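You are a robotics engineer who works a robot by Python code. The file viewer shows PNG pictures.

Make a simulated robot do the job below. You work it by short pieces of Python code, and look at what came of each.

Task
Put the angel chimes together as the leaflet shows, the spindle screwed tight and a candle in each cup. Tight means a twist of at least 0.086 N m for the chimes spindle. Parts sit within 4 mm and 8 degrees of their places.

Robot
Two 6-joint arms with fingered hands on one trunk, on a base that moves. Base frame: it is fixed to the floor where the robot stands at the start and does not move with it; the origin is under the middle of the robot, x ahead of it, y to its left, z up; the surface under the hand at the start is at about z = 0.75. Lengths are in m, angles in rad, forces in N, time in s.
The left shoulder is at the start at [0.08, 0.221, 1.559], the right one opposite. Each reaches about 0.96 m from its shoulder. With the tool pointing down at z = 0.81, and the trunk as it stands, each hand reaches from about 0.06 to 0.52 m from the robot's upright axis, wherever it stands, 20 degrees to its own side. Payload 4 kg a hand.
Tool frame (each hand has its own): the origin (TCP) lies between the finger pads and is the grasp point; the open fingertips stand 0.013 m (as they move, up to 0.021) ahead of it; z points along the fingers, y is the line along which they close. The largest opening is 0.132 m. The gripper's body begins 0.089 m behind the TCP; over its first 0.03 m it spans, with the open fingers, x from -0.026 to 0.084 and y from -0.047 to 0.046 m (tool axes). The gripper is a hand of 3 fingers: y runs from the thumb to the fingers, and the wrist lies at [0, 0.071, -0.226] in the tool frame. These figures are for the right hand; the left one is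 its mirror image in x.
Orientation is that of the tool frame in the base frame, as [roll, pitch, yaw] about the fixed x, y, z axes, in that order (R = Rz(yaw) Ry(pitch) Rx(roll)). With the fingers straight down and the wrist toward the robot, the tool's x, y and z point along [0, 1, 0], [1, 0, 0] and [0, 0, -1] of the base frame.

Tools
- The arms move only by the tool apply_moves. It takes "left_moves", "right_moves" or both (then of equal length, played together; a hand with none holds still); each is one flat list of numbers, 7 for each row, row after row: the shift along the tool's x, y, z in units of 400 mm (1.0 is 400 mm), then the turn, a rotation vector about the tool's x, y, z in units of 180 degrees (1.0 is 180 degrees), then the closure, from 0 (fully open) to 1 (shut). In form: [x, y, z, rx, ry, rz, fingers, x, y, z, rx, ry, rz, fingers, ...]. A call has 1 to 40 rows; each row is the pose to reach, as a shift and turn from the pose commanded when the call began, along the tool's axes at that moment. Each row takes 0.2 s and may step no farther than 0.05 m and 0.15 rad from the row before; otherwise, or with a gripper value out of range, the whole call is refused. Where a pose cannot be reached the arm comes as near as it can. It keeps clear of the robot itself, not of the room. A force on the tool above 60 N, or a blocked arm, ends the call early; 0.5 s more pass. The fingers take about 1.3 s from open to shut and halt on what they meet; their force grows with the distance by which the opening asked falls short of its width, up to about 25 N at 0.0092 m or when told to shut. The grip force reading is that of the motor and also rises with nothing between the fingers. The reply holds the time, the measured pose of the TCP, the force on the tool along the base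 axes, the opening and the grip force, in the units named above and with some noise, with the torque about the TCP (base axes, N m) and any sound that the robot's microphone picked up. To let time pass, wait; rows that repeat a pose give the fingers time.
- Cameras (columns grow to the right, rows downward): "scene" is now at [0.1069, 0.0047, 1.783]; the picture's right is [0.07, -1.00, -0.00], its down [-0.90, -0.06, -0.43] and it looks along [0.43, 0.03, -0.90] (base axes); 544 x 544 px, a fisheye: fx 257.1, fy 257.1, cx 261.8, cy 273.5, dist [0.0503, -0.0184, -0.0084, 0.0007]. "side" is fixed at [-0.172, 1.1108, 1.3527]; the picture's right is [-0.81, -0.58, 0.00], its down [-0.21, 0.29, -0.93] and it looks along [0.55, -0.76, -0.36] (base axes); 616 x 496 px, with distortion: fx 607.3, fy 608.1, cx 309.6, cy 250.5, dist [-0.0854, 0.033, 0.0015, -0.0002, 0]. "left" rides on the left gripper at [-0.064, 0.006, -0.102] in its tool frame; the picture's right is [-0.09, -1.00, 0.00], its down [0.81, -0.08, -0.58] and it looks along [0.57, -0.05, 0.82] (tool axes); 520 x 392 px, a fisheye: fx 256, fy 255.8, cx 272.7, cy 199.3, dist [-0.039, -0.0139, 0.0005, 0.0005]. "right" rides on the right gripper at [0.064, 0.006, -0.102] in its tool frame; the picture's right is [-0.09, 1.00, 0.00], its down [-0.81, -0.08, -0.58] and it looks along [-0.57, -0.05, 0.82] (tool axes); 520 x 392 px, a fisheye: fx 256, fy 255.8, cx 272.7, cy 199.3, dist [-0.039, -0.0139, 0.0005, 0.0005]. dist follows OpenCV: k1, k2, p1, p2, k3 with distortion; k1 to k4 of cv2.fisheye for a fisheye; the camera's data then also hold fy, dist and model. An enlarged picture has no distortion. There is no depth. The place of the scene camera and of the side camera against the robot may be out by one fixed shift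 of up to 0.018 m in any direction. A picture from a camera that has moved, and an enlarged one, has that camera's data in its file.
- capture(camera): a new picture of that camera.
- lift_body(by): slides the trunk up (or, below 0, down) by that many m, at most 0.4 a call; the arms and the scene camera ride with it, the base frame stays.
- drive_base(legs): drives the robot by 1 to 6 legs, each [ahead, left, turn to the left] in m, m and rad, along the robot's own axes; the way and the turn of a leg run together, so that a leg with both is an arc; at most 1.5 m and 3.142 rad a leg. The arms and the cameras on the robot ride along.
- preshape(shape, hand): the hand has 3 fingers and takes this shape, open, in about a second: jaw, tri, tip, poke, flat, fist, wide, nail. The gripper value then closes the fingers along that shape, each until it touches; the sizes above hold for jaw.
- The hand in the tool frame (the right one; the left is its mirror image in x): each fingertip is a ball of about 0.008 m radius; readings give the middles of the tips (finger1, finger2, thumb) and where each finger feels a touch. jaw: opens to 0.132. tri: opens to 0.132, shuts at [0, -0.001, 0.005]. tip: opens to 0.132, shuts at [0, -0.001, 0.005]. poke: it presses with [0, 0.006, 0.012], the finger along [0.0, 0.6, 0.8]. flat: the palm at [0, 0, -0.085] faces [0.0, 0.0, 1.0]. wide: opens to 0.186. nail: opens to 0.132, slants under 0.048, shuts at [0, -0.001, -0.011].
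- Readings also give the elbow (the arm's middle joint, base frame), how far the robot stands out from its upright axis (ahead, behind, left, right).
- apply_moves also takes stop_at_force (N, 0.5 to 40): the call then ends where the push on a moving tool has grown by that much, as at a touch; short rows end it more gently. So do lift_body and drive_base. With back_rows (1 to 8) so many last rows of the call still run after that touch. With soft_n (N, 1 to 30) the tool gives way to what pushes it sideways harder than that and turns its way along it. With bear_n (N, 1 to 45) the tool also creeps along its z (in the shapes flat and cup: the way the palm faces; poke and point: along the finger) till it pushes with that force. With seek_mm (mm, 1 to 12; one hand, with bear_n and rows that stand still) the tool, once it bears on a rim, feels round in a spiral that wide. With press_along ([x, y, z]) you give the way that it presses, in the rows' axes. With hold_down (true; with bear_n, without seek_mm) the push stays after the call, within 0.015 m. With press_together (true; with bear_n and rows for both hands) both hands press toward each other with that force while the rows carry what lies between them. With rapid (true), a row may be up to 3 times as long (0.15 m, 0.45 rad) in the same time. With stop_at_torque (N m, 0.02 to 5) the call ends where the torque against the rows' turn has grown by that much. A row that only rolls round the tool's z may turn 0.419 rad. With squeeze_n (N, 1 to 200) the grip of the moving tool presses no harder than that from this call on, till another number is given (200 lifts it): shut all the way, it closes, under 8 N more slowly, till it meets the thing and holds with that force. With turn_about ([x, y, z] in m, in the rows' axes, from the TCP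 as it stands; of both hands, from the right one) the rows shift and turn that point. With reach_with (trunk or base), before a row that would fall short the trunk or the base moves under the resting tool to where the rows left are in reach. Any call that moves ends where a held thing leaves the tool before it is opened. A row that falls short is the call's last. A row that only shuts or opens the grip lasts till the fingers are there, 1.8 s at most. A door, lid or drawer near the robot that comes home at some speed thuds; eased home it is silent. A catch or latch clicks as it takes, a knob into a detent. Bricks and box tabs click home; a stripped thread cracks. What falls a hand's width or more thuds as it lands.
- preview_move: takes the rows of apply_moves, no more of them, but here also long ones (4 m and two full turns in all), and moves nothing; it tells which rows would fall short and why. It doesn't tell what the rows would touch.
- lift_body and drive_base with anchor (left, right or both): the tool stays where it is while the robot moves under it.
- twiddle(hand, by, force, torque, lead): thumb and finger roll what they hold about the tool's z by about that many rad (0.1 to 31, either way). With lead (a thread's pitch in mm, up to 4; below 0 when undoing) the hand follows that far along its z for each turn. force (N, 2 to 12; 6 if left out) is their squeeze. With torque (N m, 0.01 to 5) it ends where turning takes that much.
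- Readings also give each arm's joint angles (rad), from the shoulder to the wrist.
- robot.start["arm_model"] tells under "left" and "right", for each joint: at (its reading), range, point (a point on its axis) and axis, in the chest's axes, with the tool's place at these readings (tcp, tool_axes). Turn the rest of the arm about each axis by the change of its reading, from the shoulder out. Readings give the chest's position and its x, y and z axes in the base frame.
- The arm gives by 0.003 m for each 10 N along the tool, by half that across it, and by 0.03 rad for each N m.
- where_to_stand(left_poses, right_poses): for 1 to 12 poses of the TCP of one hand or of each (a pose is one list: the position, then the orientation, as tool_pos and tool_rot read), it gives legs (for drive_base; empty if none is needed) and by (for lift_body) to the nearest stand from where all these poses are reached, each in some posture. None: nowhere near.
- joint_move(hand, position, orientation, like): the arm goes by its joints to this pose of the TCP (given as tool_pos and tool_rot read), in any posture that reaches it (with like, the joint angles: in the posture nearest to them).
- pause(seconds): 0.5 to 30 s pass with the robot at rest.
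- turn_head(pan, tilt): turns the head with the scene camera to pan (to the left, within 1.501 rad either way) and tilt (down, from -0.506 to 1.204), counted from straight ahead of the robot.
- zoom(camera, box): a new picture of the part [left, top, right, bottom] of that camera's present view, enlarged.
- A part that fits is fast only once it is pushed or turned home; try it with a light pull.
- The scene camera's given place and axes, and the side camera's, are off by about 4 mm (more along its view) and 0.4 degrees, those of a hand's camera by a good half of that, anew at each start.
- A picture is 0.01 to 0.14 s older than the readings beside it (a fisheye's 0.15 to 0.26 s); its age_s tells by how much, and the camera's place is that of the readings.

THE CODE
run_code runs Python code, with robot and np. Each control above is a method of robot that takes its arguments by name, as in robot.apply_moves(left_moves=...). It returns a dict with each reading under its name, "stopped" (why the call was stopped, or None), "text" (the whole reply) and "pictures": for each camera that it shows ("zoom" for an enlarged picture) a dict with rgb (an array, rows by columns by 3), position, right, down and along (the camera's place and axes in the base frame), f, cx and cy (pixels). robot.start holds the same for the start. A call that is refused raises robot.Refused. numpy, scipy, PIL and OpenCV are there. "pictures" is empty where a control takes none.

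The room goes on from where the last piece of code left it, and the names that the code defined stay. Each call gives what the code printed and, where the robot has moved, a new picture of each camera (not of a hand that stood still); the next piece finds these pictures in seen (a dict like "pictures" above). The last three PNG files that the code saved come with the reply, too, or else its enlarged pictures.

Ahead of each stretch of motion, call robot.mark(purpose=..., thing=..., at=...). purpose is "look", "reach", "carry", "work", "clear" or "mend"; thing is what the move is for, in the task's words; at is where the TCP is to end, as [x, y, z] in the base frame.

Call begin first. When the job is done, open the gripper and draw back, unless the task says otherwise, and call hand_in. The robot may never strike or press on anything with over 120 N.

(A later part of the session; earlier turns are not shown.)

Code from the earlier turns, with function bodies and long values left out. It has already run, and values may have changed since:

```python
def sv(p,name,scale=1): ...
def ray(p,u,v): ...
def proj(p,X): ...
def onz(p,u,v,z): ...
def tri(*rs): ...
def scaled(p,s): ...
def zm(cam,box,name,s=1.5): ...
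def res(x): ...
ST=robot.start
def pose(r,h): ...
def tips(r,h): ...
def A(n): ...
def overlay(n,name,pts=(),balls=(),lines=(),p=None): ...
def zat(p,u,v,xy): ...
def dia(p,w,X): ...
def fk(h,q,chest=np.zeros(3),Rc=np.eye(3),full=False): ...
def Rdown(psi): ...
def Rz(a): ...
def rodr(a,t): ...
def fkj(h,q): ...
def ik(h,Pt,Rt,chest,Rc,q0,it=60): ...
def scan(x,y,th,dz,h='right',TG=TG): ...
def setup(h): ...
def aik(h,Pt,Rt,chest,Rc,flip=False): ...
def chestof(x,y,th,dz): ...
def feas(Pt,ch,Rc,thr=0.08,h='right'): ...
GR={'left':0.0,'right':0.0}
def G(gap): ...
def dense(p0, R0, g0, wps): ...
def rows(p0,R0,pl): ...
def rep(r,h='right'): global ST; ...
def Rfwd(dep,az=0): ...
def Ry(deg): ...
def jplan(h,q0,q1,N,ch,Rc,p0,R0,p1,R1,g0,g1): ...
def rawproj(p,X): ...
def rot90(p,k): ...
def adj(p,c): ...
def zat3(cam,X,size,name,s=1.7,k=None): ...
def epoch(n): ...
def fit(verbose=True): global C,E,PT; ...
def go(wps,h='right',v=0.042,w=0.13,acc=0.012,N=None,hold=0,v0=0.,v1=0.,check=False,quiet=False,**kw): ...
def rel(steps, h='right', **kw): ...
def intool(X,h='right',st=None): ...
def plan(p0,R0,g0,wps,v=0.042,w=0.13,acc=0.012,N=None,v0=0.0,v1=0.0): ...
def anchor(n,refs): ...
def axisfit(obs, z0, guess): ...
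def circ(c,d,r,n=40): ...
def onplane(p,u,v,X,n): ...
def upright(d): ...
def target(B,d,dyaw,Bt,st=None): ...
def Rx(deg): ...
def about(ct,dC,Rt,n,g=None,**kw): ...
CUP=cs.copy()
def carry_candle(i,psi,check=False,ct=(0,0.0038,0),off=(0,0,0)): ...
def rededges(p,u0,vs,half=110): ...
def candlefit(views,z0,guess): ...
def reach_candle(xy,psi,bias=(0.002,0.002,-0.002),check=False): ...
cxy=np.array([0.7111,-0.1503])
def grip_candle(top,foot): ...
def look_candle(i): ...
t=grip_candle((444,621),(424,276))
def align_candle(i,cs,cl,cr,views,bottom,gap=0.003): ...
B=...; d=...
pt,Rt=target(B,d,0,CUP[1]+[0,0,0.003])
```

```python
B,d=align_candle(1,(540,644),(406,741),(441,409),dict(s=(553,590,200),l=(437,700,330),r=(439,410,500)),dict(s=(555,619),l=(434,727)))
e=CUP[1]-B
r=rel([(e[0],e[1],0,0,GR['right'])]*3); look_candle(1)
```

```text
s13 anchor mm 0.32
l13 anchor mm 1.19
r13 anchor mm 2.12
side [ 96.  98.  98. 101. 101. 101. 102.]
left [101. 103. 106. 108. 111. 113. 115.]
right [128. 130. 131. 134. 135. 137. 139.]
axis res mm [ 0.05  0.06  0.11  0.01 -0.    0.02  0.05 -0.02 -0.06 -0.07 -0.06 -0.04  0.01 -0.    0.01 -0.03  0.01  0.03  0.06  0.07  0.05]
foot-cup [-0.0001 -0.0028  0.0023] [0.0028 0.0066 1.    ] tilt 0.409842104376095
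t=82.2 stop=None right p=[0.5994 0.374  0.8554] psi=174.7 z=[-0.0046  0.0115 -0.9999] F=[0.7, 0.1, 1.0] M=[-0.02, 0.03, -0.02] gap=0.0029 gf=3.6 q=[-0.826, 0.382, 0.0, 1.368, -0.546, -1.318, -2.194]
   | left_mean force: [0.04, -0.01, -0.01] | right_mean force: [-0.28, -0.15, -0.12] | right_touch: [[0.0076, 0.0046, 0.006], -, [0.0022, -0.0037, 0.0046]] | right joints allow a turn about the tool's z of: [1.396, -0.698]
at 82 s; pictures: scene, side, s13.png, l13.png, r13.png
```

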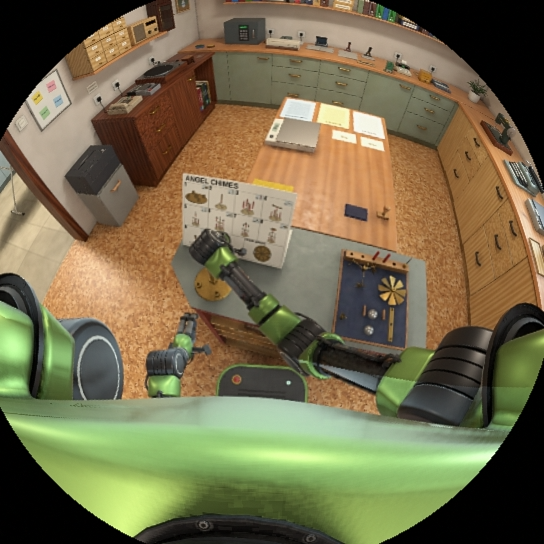

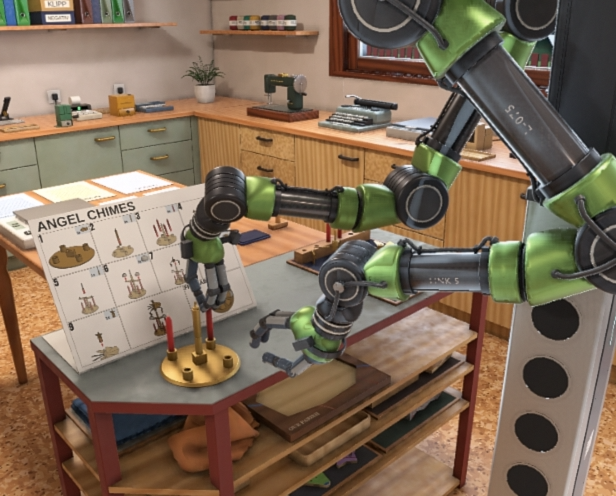

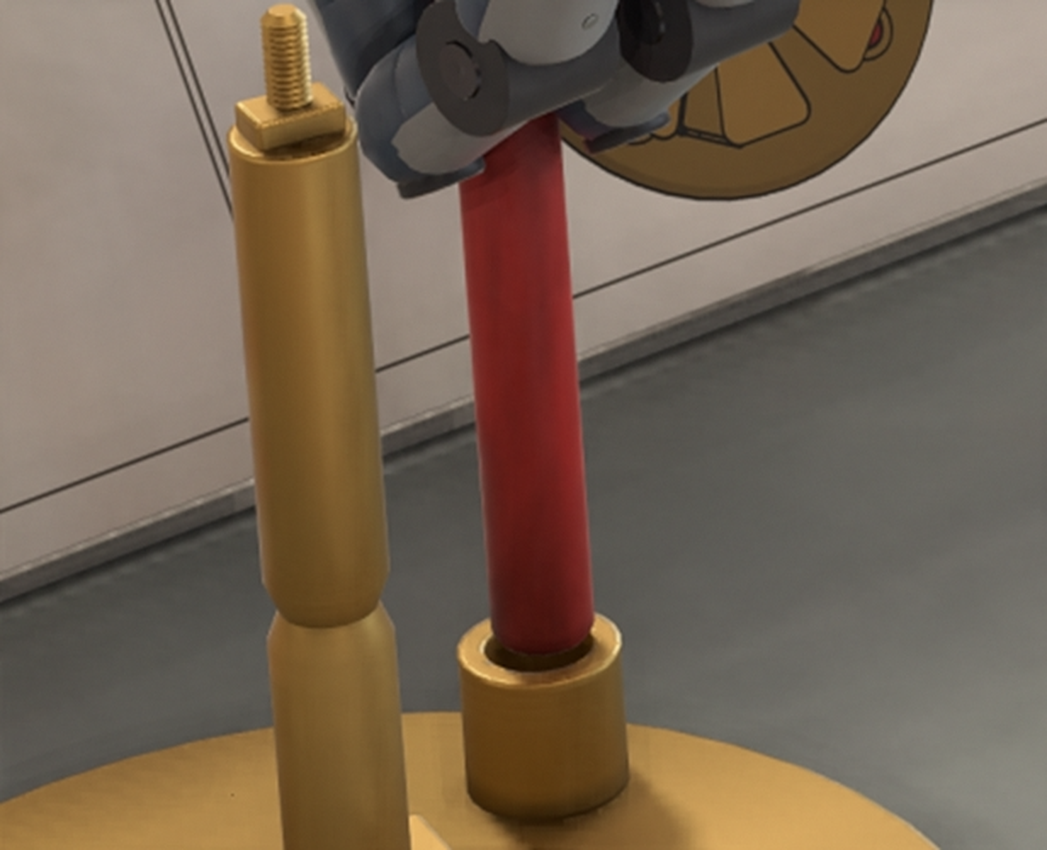

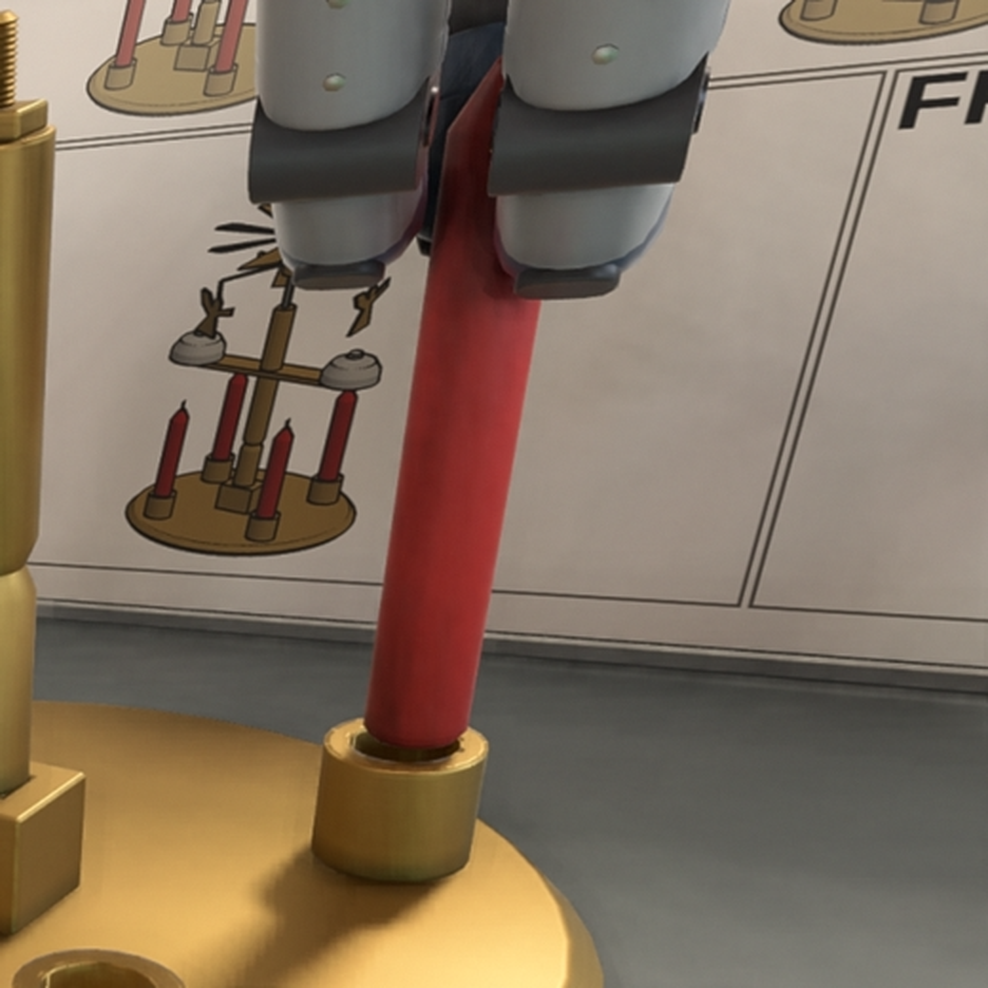

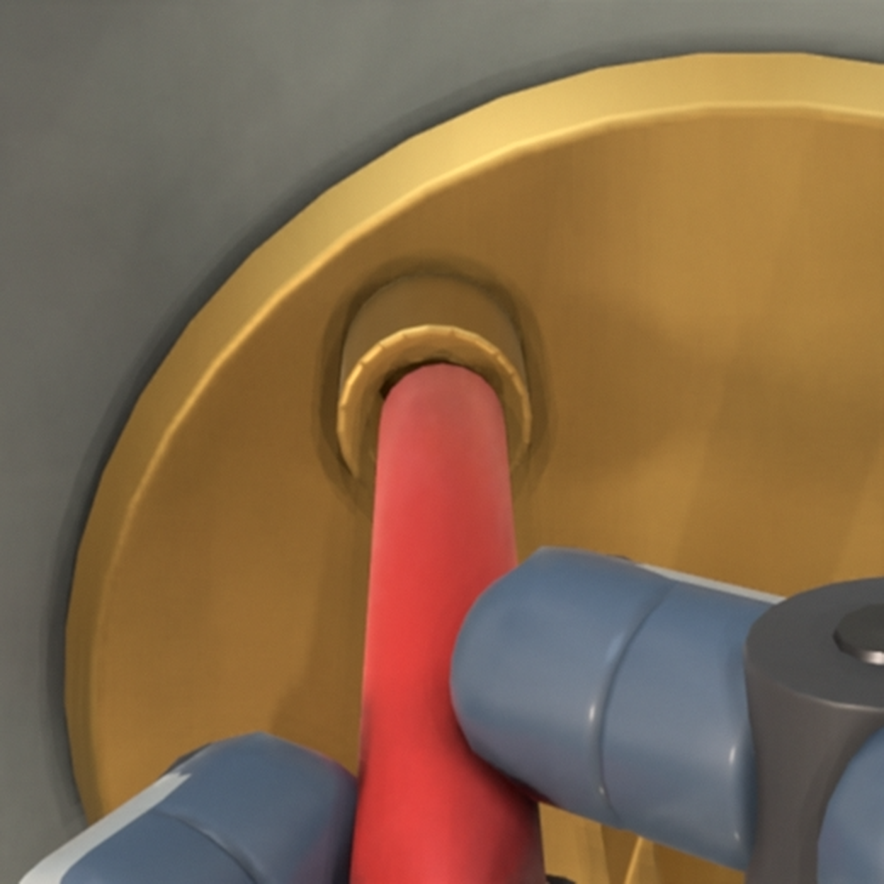

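```python
B,d=align_candle(1,(540,644),(406,742),(435,420),dict(s=(542,600,210),l=(420,705,340),r=(443,440,525)),dict(s=(543,629),l=(417,733)))
def insert_candle(e,n=14,F=2.0):
    z0=pose(ST,'right')[0][2]
    r=rel([(e[0],e[1],0,0,GR['right'])]+[(e[0],e[1],-0.002*i,0,GR['right']) for i in range(1,n)],stop_at_force=F); print(r['right_fingertips'],'down',z0-pose(ST,'right')[0][2]); return z0-pose(ST,'right')[0][2]
dn=insert_candle(CUP[1]-B); zat3('side',np.r_[CUP[1][:2],0.805],0.10,'s13',1.5)
```

```text
s13 anchor mm 0.32
l13 anchor mm 1.28
r13 anchor mm 2.7
side [ 97.  98.  98. 101. 101. 102. 102.]
left [100. 103. 104. 107. 109. 111. 113.]
right [127. 128. 130. 131. 133. 135. 136.]
axis res mm [-0.19 -0.13 -0.09 -0.15 -0.1  -0.09 -0.03  0.18  0.12  0.11  0.09  0.08  0.06  0.04  0.01 -0.02 -0.01 -0.05 -0.09 -0.15 -0.19]
foot-cup [-0.0007 -0.0005  0.0019] [ 0.0175 -0.0041  0.9998] tilt 1.028409679007894
t=85.5 stop=stopped in row 14 (right hand): the force on the tool changed by as much as was asked; the commanded pose now lies on the row's line, as far along as the tool got right p=[0.5993 0.3753 0.8359] psi=174.7 z=[-0.0046  0.0115 -0.9999] F=[0.7, -0.1, 0.3] M=[0.03, 0.01, -0.02] gap=0.0032 gf=3.6 q=[-0.827, 0.386, 0.0, 1.309, -0.557, -1.271, -2.161]
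   | right_touch: [[0.0083, 0.0046, 0.0052], -, [0.0017, -0.0048, 0.003]] | right joints allow a turn about the tool's z of: [5.236, -0.698] | stopped in row 14 (right hand): the force on the tool changed by as much as was asked; the commanded pose now lies on the row's line, as far along as the tool got
[[0.0113, 0.0106, 0.0053], [-0.0119, 0.0055, 0.0038], [0.0002, -0.0115, 0.0037]] down 0.019500000000000073
at 85 s; pictures: scene, right, side, s13.png
```

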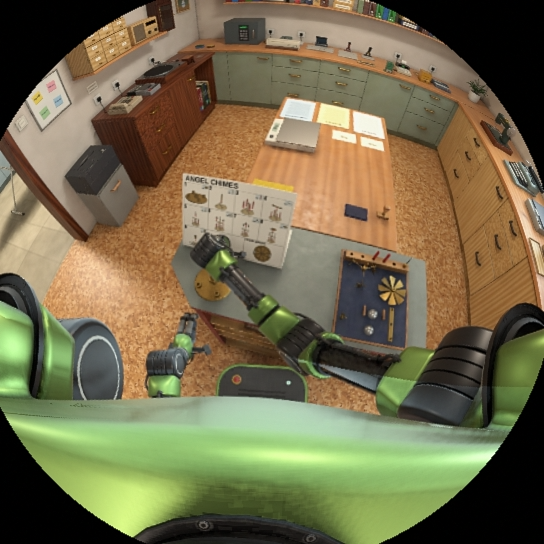

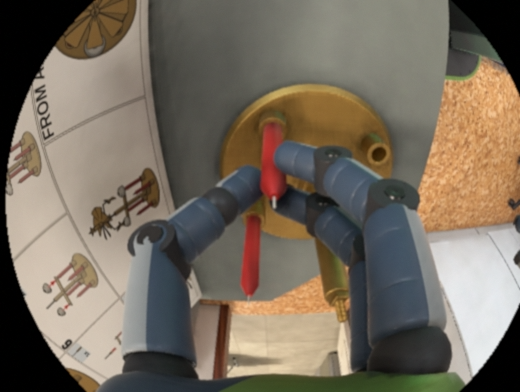

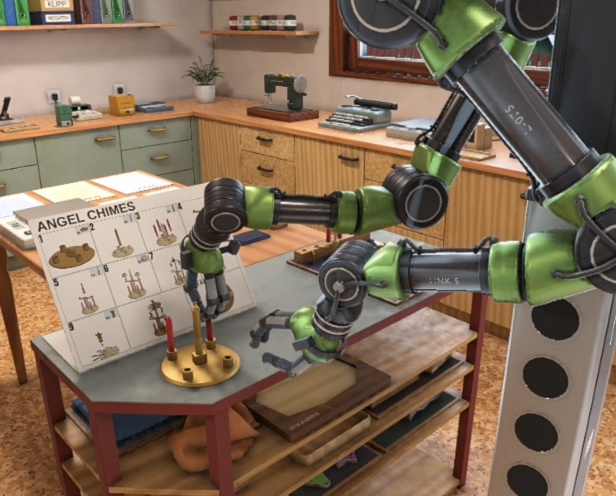

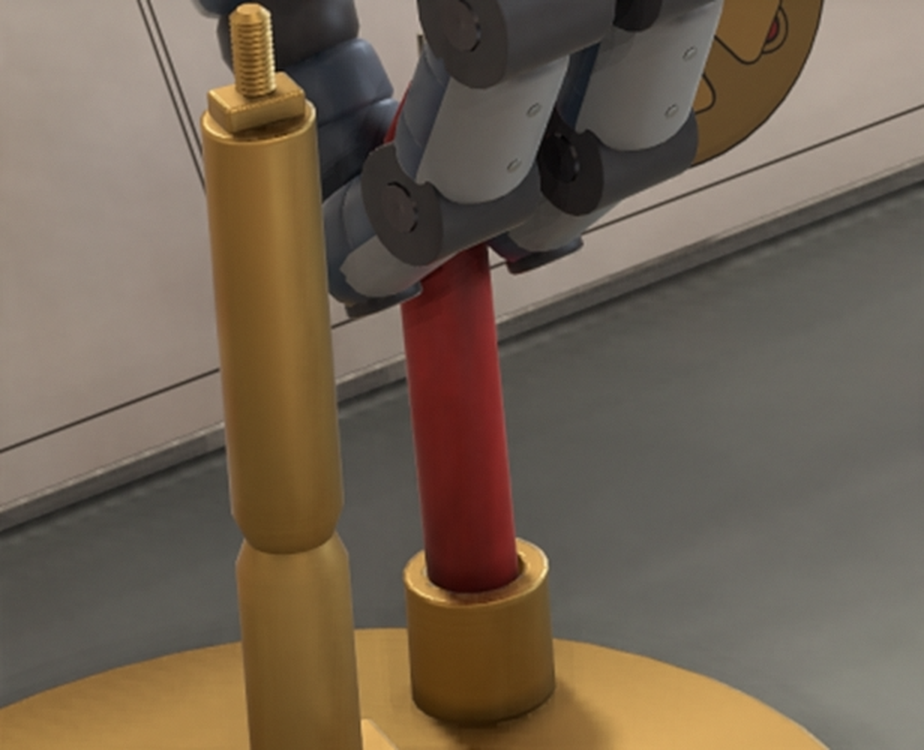

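```python
CT=np.array([0.005,0.0006,0])
def release(gap=0.018,thing='candle'):
    p,R=pose(ST,'right'); robot.mark(purpose='clear',thing=thing,at=[float(p[0]),float(p[1]),float(p[2]+0.08)])
    r=rel([(0,0,0,0,G(gap))]); return 'right_touch' not in r or all(t is None for t in r['right_touch'])
def reach_candle(xy,psi,bias=(-0.001,0.001,0.0),check=False):
    p,R=pose(ST,'right'); Rg=Rdown(psi); pg=np.r_[xy,0.836]-Rg@CT+bias; g=G(0.028); ps0=np.degrees(np.arctan2(R[1,1],R[0,1]))%360
    W=[(np.r_[p[:2],0.865],R,GR['right'],0),(np.r_[p[:2],0.925],Rdown(ps0),GR['right'],0.03),(np.array([0.60,0.14,0.915]),Rdown(ps0+0.4*(psi-ps0)),g,0.1),(np.r_[pg[:2],0.905],Rg,g,0.035),(pg,Rg,g)]
    if not check: robot.mark(purpose='reach',thing='candle',at=[float(x) for x in pg])
    r=go(W,v0=(0.02,0.014),v1=(0.02,0.014),hold=2,check=check)
    if not check:
        print('miss',pose(ST,'right')[0]-pg); zat3('right',np.r_[xy,0.835],0.07,'r12',1.7)
    return r
if release():
    cxy=np.array([0.7040,-0.1950]); r=reach_candle(cxy,132)
```

```text
t=86.6 stop=None right p=[0.5992 0.3753 0.8361] psi=174.7 z=[-0.0046  0.0115 -0.9999] F=[0.2, 0.6, 0.2] M=[0.04, 0.0, 0.01] gap=0.0169 gf=0.2 q=[-0.827, 0.386, 0.0, 1.309, -0.557, -1.271, -2.161]
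   | left_mean force: [-0.03, -0.14, 0.07] | right_mean force: [-0.01, 0.05, -0.06] | right joints allow a turn about the tool's z of: [5.236, -0.698]
t=92.3 stop=None right p=[ 0.7088 -0.1916  0.8363] psi=132.1 z=[ 0.001  -0.0026 -1.    ] F=[-0.6, 0.1, -0.1] M=[0.0, -0.01, -0.01] gap=0.0262 gf=0.1 q=[0.272, 0.319, 0.0, 1.405, -0.394, -1.138, -2.513]
   | left_mean force: [-0.23, 0.27, -0.01] | right_mean force: [-0.13, -0.2, 0.08] | right joints allow a turn about the tool's z of: [1.92, -0.349]
miss [ 0.0017 -0.0005  0.0003]
at 92 s; pictures: scene, right, side, r12.png
```

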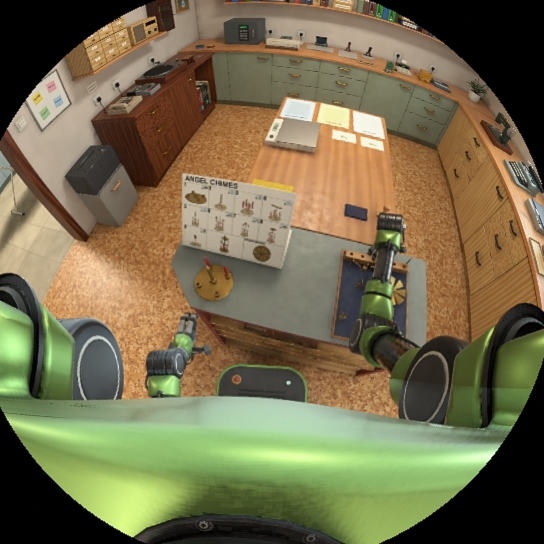

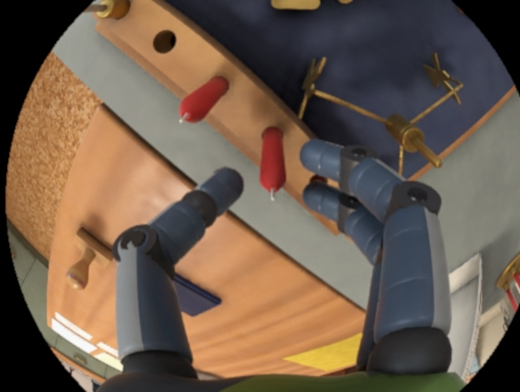

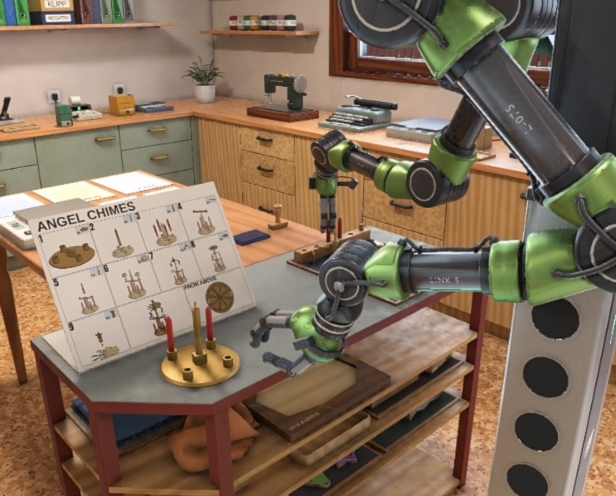

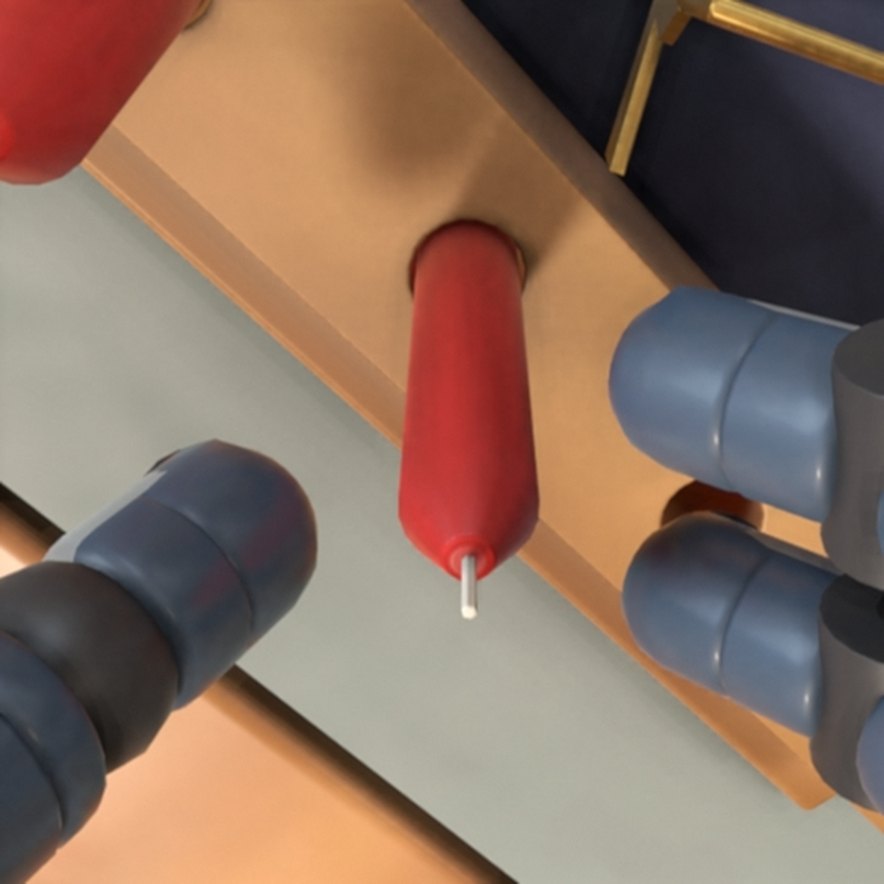

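```python
def grip_candle(top,foot):
    rr=A('r12'); X=onz(rr,*top,0.8567); X2=onz(rr,*foot,0.790); Xg=X2+(X-X2)*(0.831-0.79)/(0.8567-0.79); d=intool(Xg); print(X,X2,d)
    p,R=pose(ST,'right'); sh=R@np.array([d[0]-CT[0],d[1]-CT[1]-0.001,0]); print(sh)
    if np.linalg.norm(sh)<0.0015: r=rel([(0,0,0,0,G(0.002))],squeeze_n=4)
    else: r=rel([(sh[0],sh[1],0,0,G(0.02)),(sh[0],sh[1],0,0,G(0.002))],squeeze_n=4)
    print(r['right_fingertips']); t=r.get('right_touch'); return t is not None and t[2] is not None and t[0] is not None and r['right_gripper_force']>2
def carry_candle(i,psi,via,check=False,off=(0,0,0)):
    p,R=pose(ST,'right'); Rt=Rdown(psi); hov=np.r_[CUP[i][:2],0.858]-Rt@CT+off; g=GR['right']; ps0=np.degrees(np.arctan2(R[1,1],R[0,1]))
    W=[(p+[0,0,0.03],R,g,0),(p+[0,0,0.095],R,g,0.035),(np.array([0.70,-0.06,0.925]),Rdown(ps0+0.15*(psi-ps0)),g,0.08)]
    W+=[(np.array(v),Rdown(ps0+(0.7+0.25*k)*(psi-ps0)),g,0.08) for k,v in enumerate(via)]+[(np.r_[hov[:2],0.912],Rt,g,0.03),(hov,Rt,g)]
    if not check: robot.mark(purpose='carry',thing='candle',at=[float(hov[0]),float(hov[1]),0.835])
    return go(W,v0=(0.032,0.012),v1=(0.012,0.01),hold=2,check=check)
if grip_candle((469,612),(467,273)):
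    r=carry_candle(3,180,[(0.555,0.20,0.915),(0.52,0.42,0.915)],off=np.array([-0.001,0,0.001])); print(r['right_fingertips']); look_candle(3)
```

```text
[ 0.7031 -0.1932  0.8567] [ 0.7028 -0.1936  0.79  ] [0.0055 0.0026 0.0053]
[-0.0011  0.0004 -0.    ]
t=93.7 stop=None right p=[ 0.7084 -0.1919  0.8361] psi=132.1 z=[ 0.001  -0.0026 -1.    ] F=[-0.5, -0.7, -0.8] M=[-0.02, 0.01, -0.02] gap=0.0024 gf=3.4 q=[0.272, 0.319, 0.0, 1.407, -0.394, -1.138, -2.515]
   | left_mean force: [-0.11, -0.27, -0.02] | right_mean force: [0.32, 0.11, 0.18] | right_touch: [[0.0095, 0.0078, 0.0055], -, [0.0036, -0.0028, 0.0042]] | right joints allow a turn about the tool's z of: [1.92, -0.349]
[[0.0119, 0.0132, 0.0058], [-0.0122, 0.0053, 0.0043], [0.0004, -0.0094, 0.0036]]
t=100.4 stop=None right p=[0.5528 0.4798 0.862 ] psi=179.5 z=[ 0.0016  0.002  -1.    ] F=[-0.2, -0.7, 0.5] M=[-0.01, 0.0, 0.02] gap=0.0029 gf=3.6 q=[-1.011, 0.55, 0.0, 1.124, -0.604, -1.309, -2.065]
   | left_mean force: [0.07, -0.09, 0.06] | right_mean force: [0.22, 0.08, -0.21] | right_touch: [[0.0087, 0.0071, 0.0041], -, [0.0039, -0.0031, 0.0043]] | right joints allow a turn about the tool's z of: [1.222, -0.698]
[[0.0119, 0.0132, 0.0058], [-0.0122, 0.0053, 0.0043], [0.0004, -0.0094, 0.0036]]
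at 100 s; pictures: scene, right, side, s13.png, l13.png, r13.png
```

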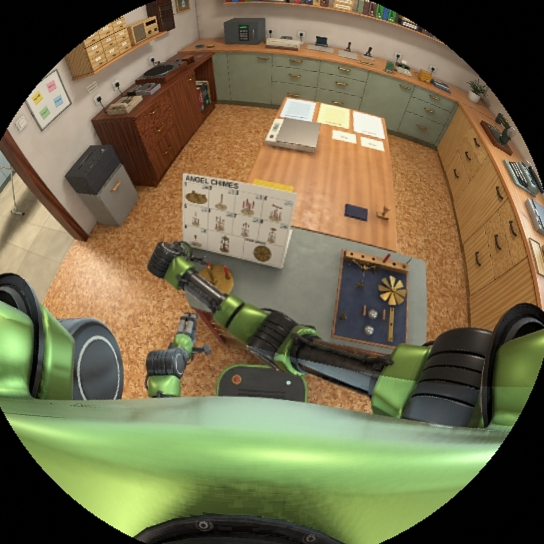

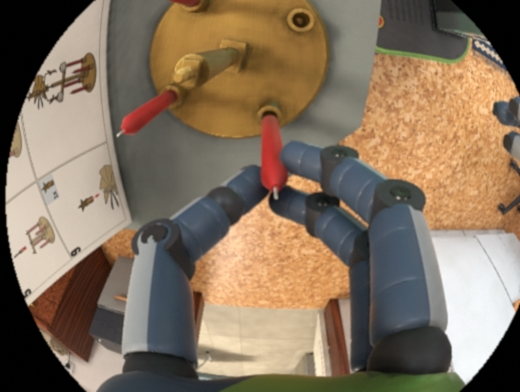

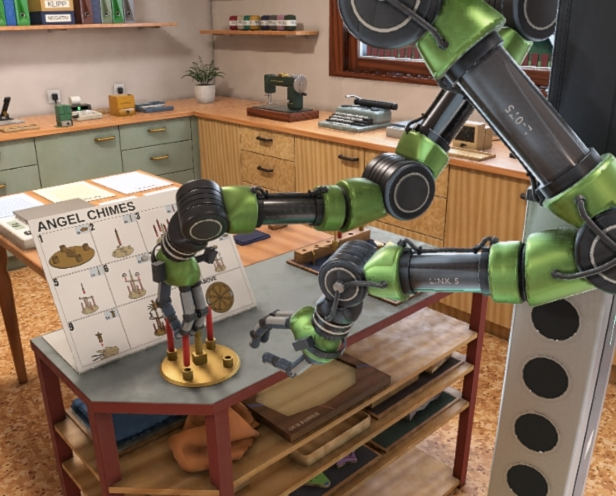

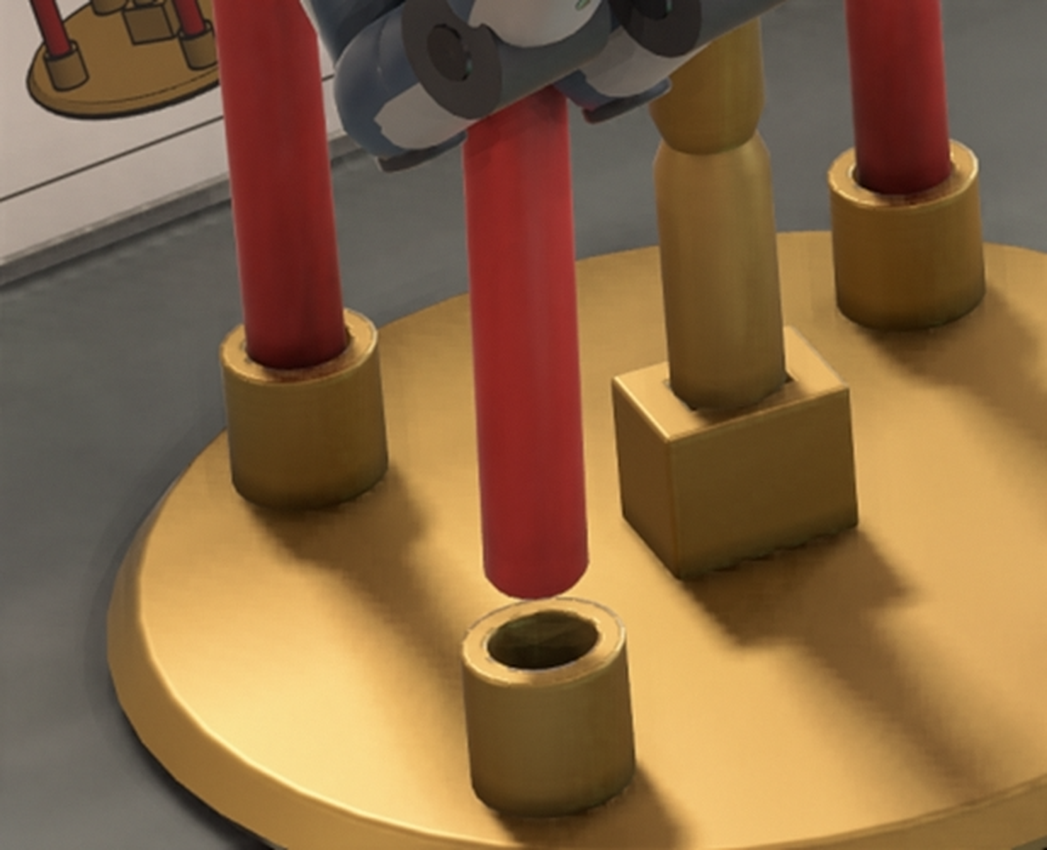

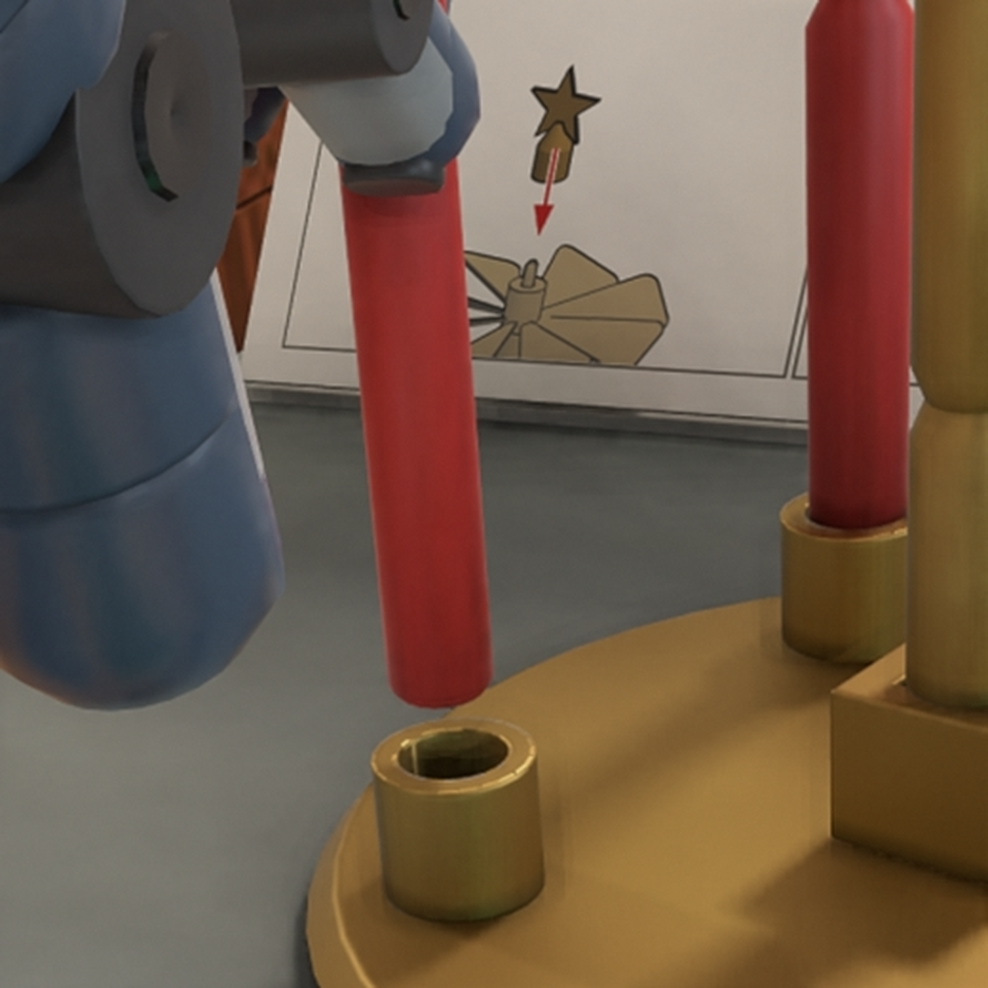

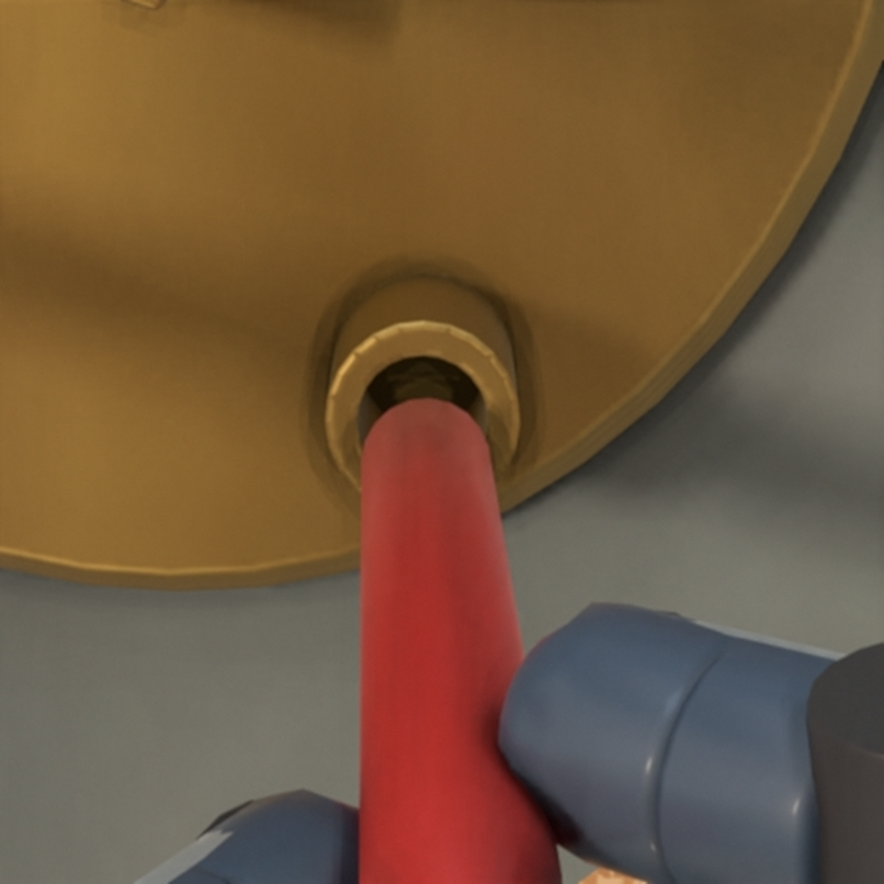

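```python
B,d=align_candle(3,(544,640),(454,753),(423,421),dict(s=(536,550,180),l=(440,665,240),r=(428,480,640)),dict(s=(536,572),l=(441,686)))
pt,Rt=target(B,d,0,CUP[3]+[0,0,0.0035])
r=go([(pt,Rt,GR['right'])],v=0.01,w=0.05,acc=0.005,hold=2); look_candle(3)
```

```text
s13 anchor mm 0.19
l13 anchor mm 1.17
r13 anchor mm 2.64
side [ 99. 100. 101. 102. 103. 105. 105.]
left [100. 104. 106. 110. 111. 112. 115.]
right [130. 134. 137. 141. 145. 150. 155.]
axis res mm [ 0.17  0.18  0.2   0.23  0.22  0.24  0.29 -0.16 -0.14 -0.18 -0.17 -0.2  -0.2  -0.18  0.11  0.15  0.19  0.23  0.25  0.26  0.27]
foot-cup [-0.0002  0.0006  0.0092] [-0.0273 -0.0152  0.9995] tilt 1.788586982709807
t=101.5 stop=None right p=[0.5547 0.4817 0.8558] psi=179.7 z=[-0.0256 -0.0129 -0.9996] F=[-0.1, -0.6, 0.1] M=[0.0, -0.01, 0.04] gap=0.0029 gf=4.0 q=[-1.002, 0.578, 0.0, 1.059, -0.586, -1.299, -2.07]
   | left_mean force: [-0.1, -0.15, 0.05] | right_mean force: [0.4, -0.02, 0.1] | right_touch: [[0.0094, 0.0066, 0.0043], -, [0.004, -0.0033, 0.0043]] | right joints allow a turn about the tool's z of: [1.047, -0.698]
at 102 s; pictures: scene, right, side, s13.png, l13.png, r13.png
```

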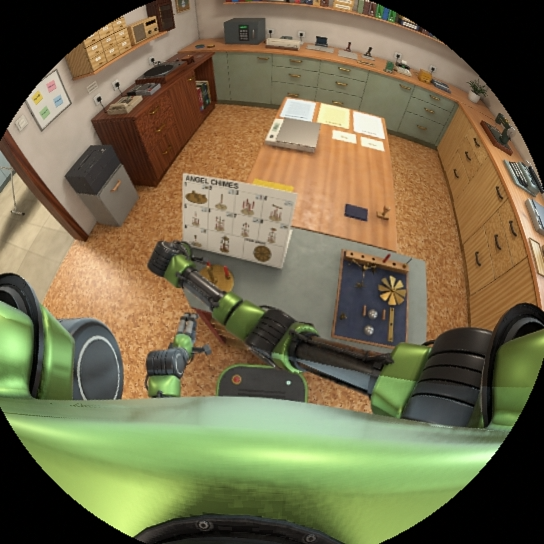

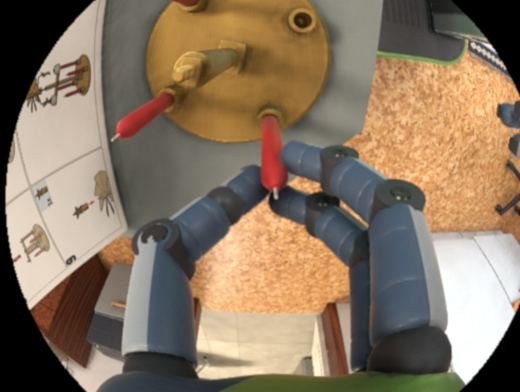

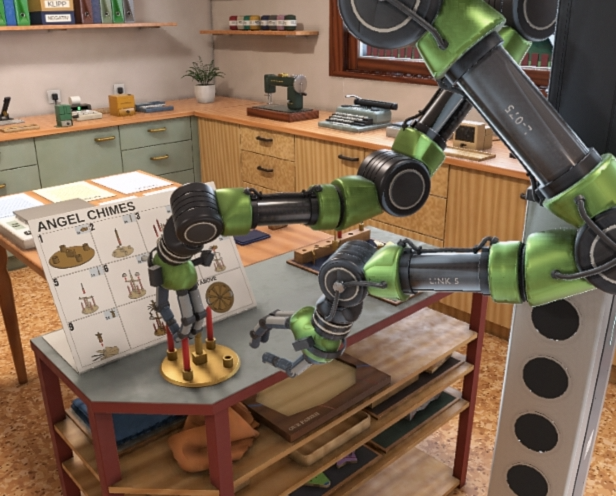

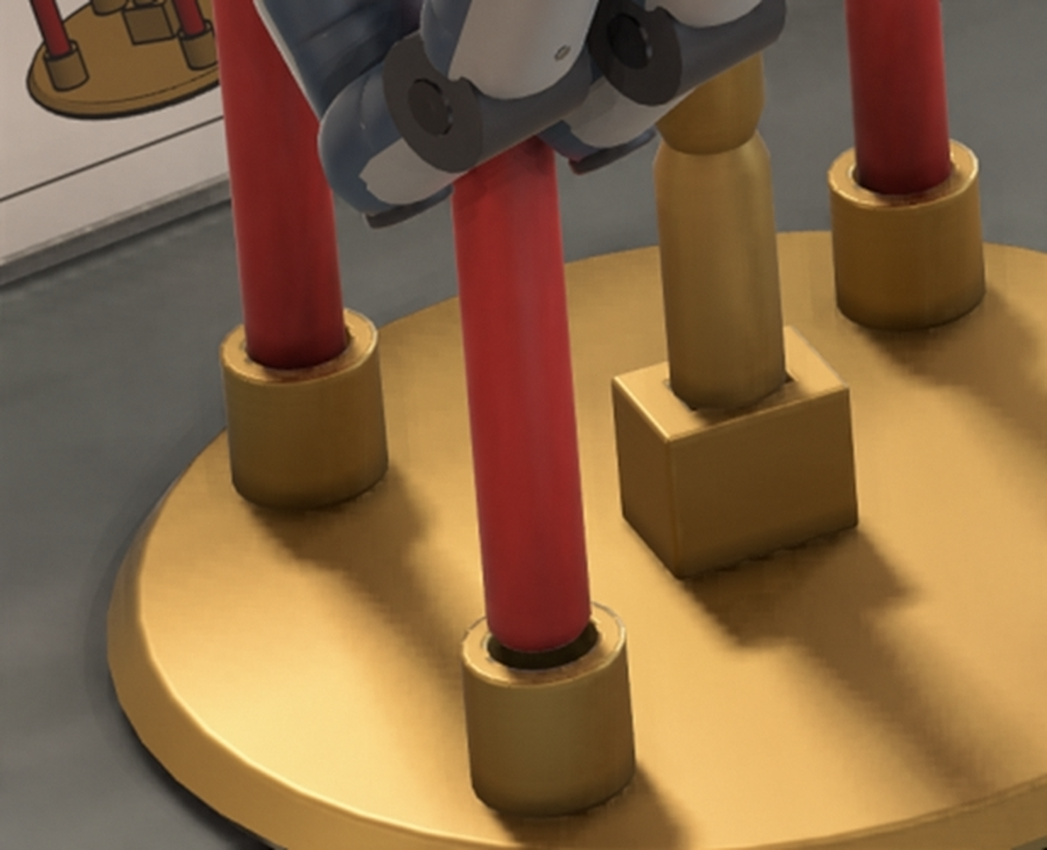

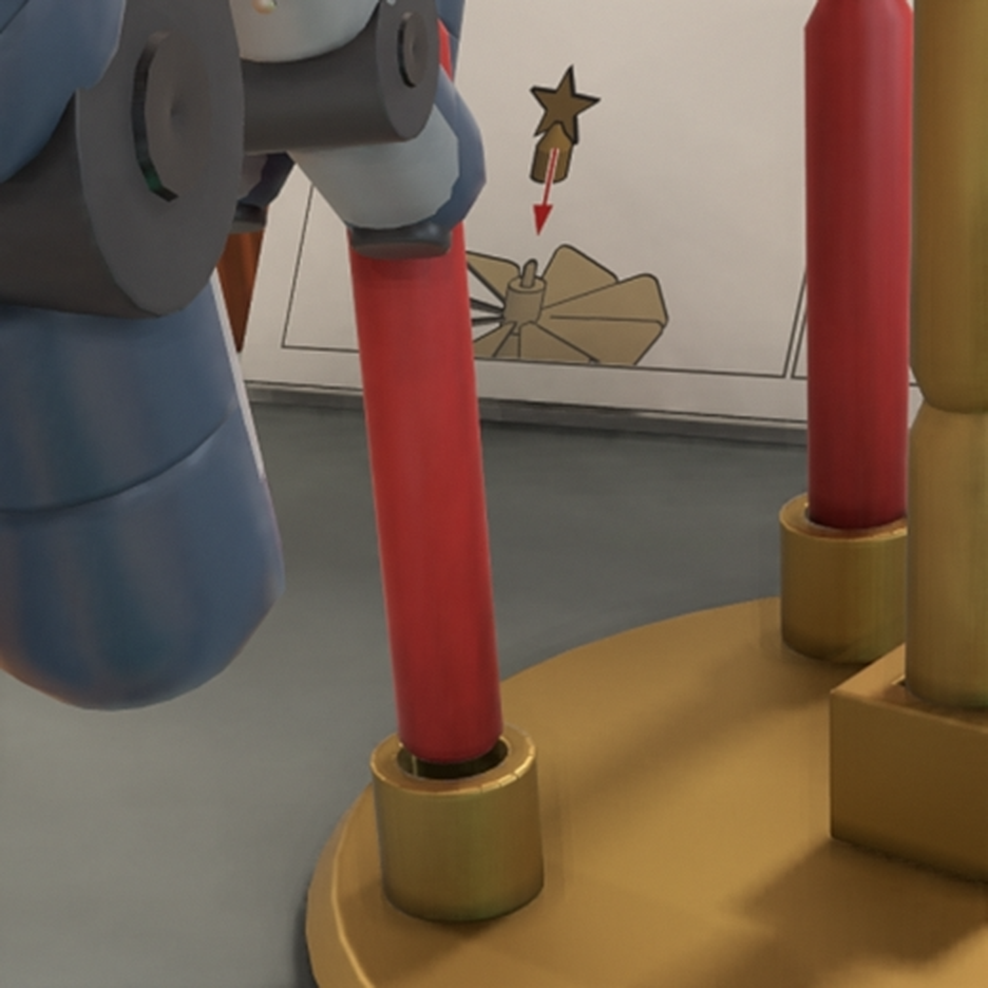

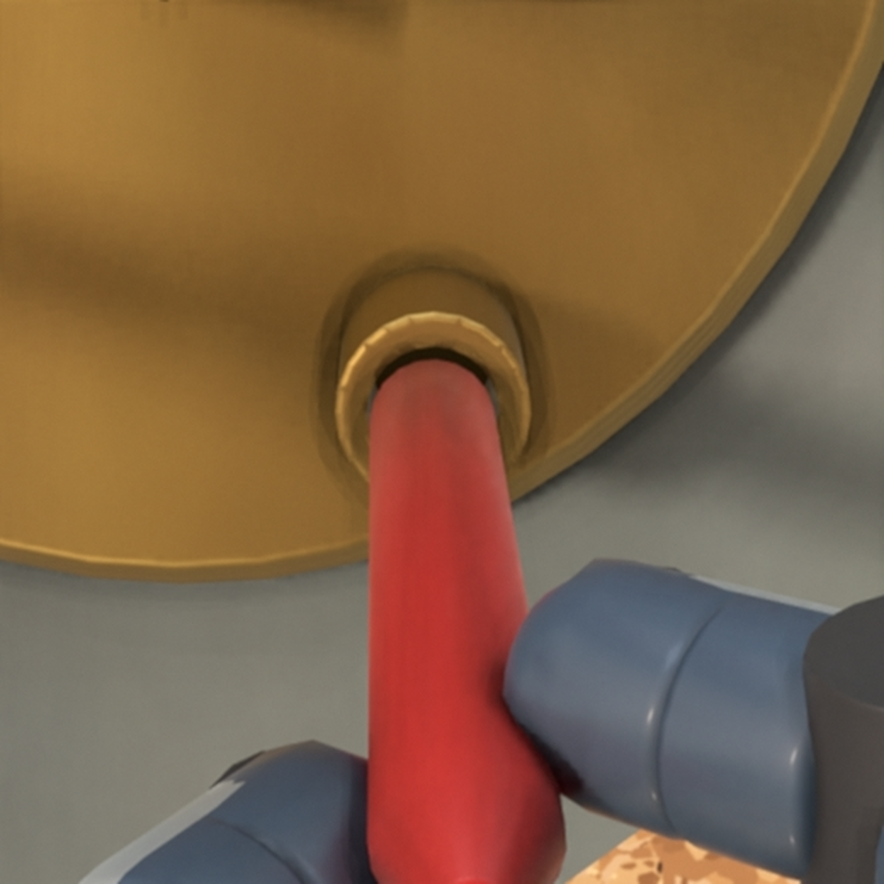

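```python
dn=insert_candle((0,-0.0002)); zat3('side',np.r_[CUP[3][:2],0.805],0.10,'s13',1.2)
if ST['right_tool_pos'][2]<0.8385 and release():
    cxy=np.array([0.6960,-0.2400]); r=reach_candle(cxy,128)
```

```text
t=104.7 stop=stopped in row 13 (right hand): the force on the tool changed by as much as was asked; the commanded pose now lies on the row's line, as far along as the tool got right p=[0.5538 0.482  0.8344] psi=179.7 z=[-0.0256 -0.0129 -0.9996] F=[-0.1, 0.6, 1.2] M=[0.0, -0.01, -0.01] gap=0.0029 gf=4.0 q=[-1.002, 0.585, 0.0, 0.991, -0.597, -1.246, -2.033]
   | right_touch: [[0.0087, 0.0063, 0.0048], -, [0.004, -0.0021, 0.0038]] | right joints allow a turn about the tool's z of: [0.873, -0.698] | stopped in row 13 (right hand): the force on the tool changed by as much as was asked; the commanded pose now lies on the row's line, as far along as the tool got
[[0.0119, 0.0132, 0.0058], [-0.0122, 0.0053, 0.0043], [0.0004, -0.0094, 0.0036]] down 0.021399999999999975
t=105.8 stop=None right p=[0.5537 0.4817 0.8344] psi=179.7 z=[-0.0256 -0.0129 -0.9996] F=[0.0, 0.5, 0.4] M=[-0.02, -0.01, 0.01] gap=0.0187 gf=0.1 q=[-1.002, 0.583, 0.0, 0.991, -0.597, -1.246, -2.033]
   | left_mean force: [0.31, -0.03, -0.2] | right_mean force: [-0.14, 0.03, 0.37] | right joints allow a turn about the tool's z of: [0.873, -0.698]
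t=112.2 stop=None right p=[ 0.7026 -0.2341  0.8371] psi=128.1 z=[-0.0031  0.0072 -1.    ] F=[0.6, 0.1, 0.4] M=[-0.02, 0.02, 0.02] gap=0.0261 gf=0.0 q=[0.353, 0.349, 0.0, 1.367, -0.384, -1.127, -2.52]
   | left_mean force: [-0.16, -0.15, 0.06] | right_mean force: [-0.19, 0.05, 0.08] | right joints allow a turn about the tool's z of: [5.585, -0.349]
miss [0.0033 0.0023 0.0011]
at 112 s; pictures: scene, right, side, s13.png, r12.png
```

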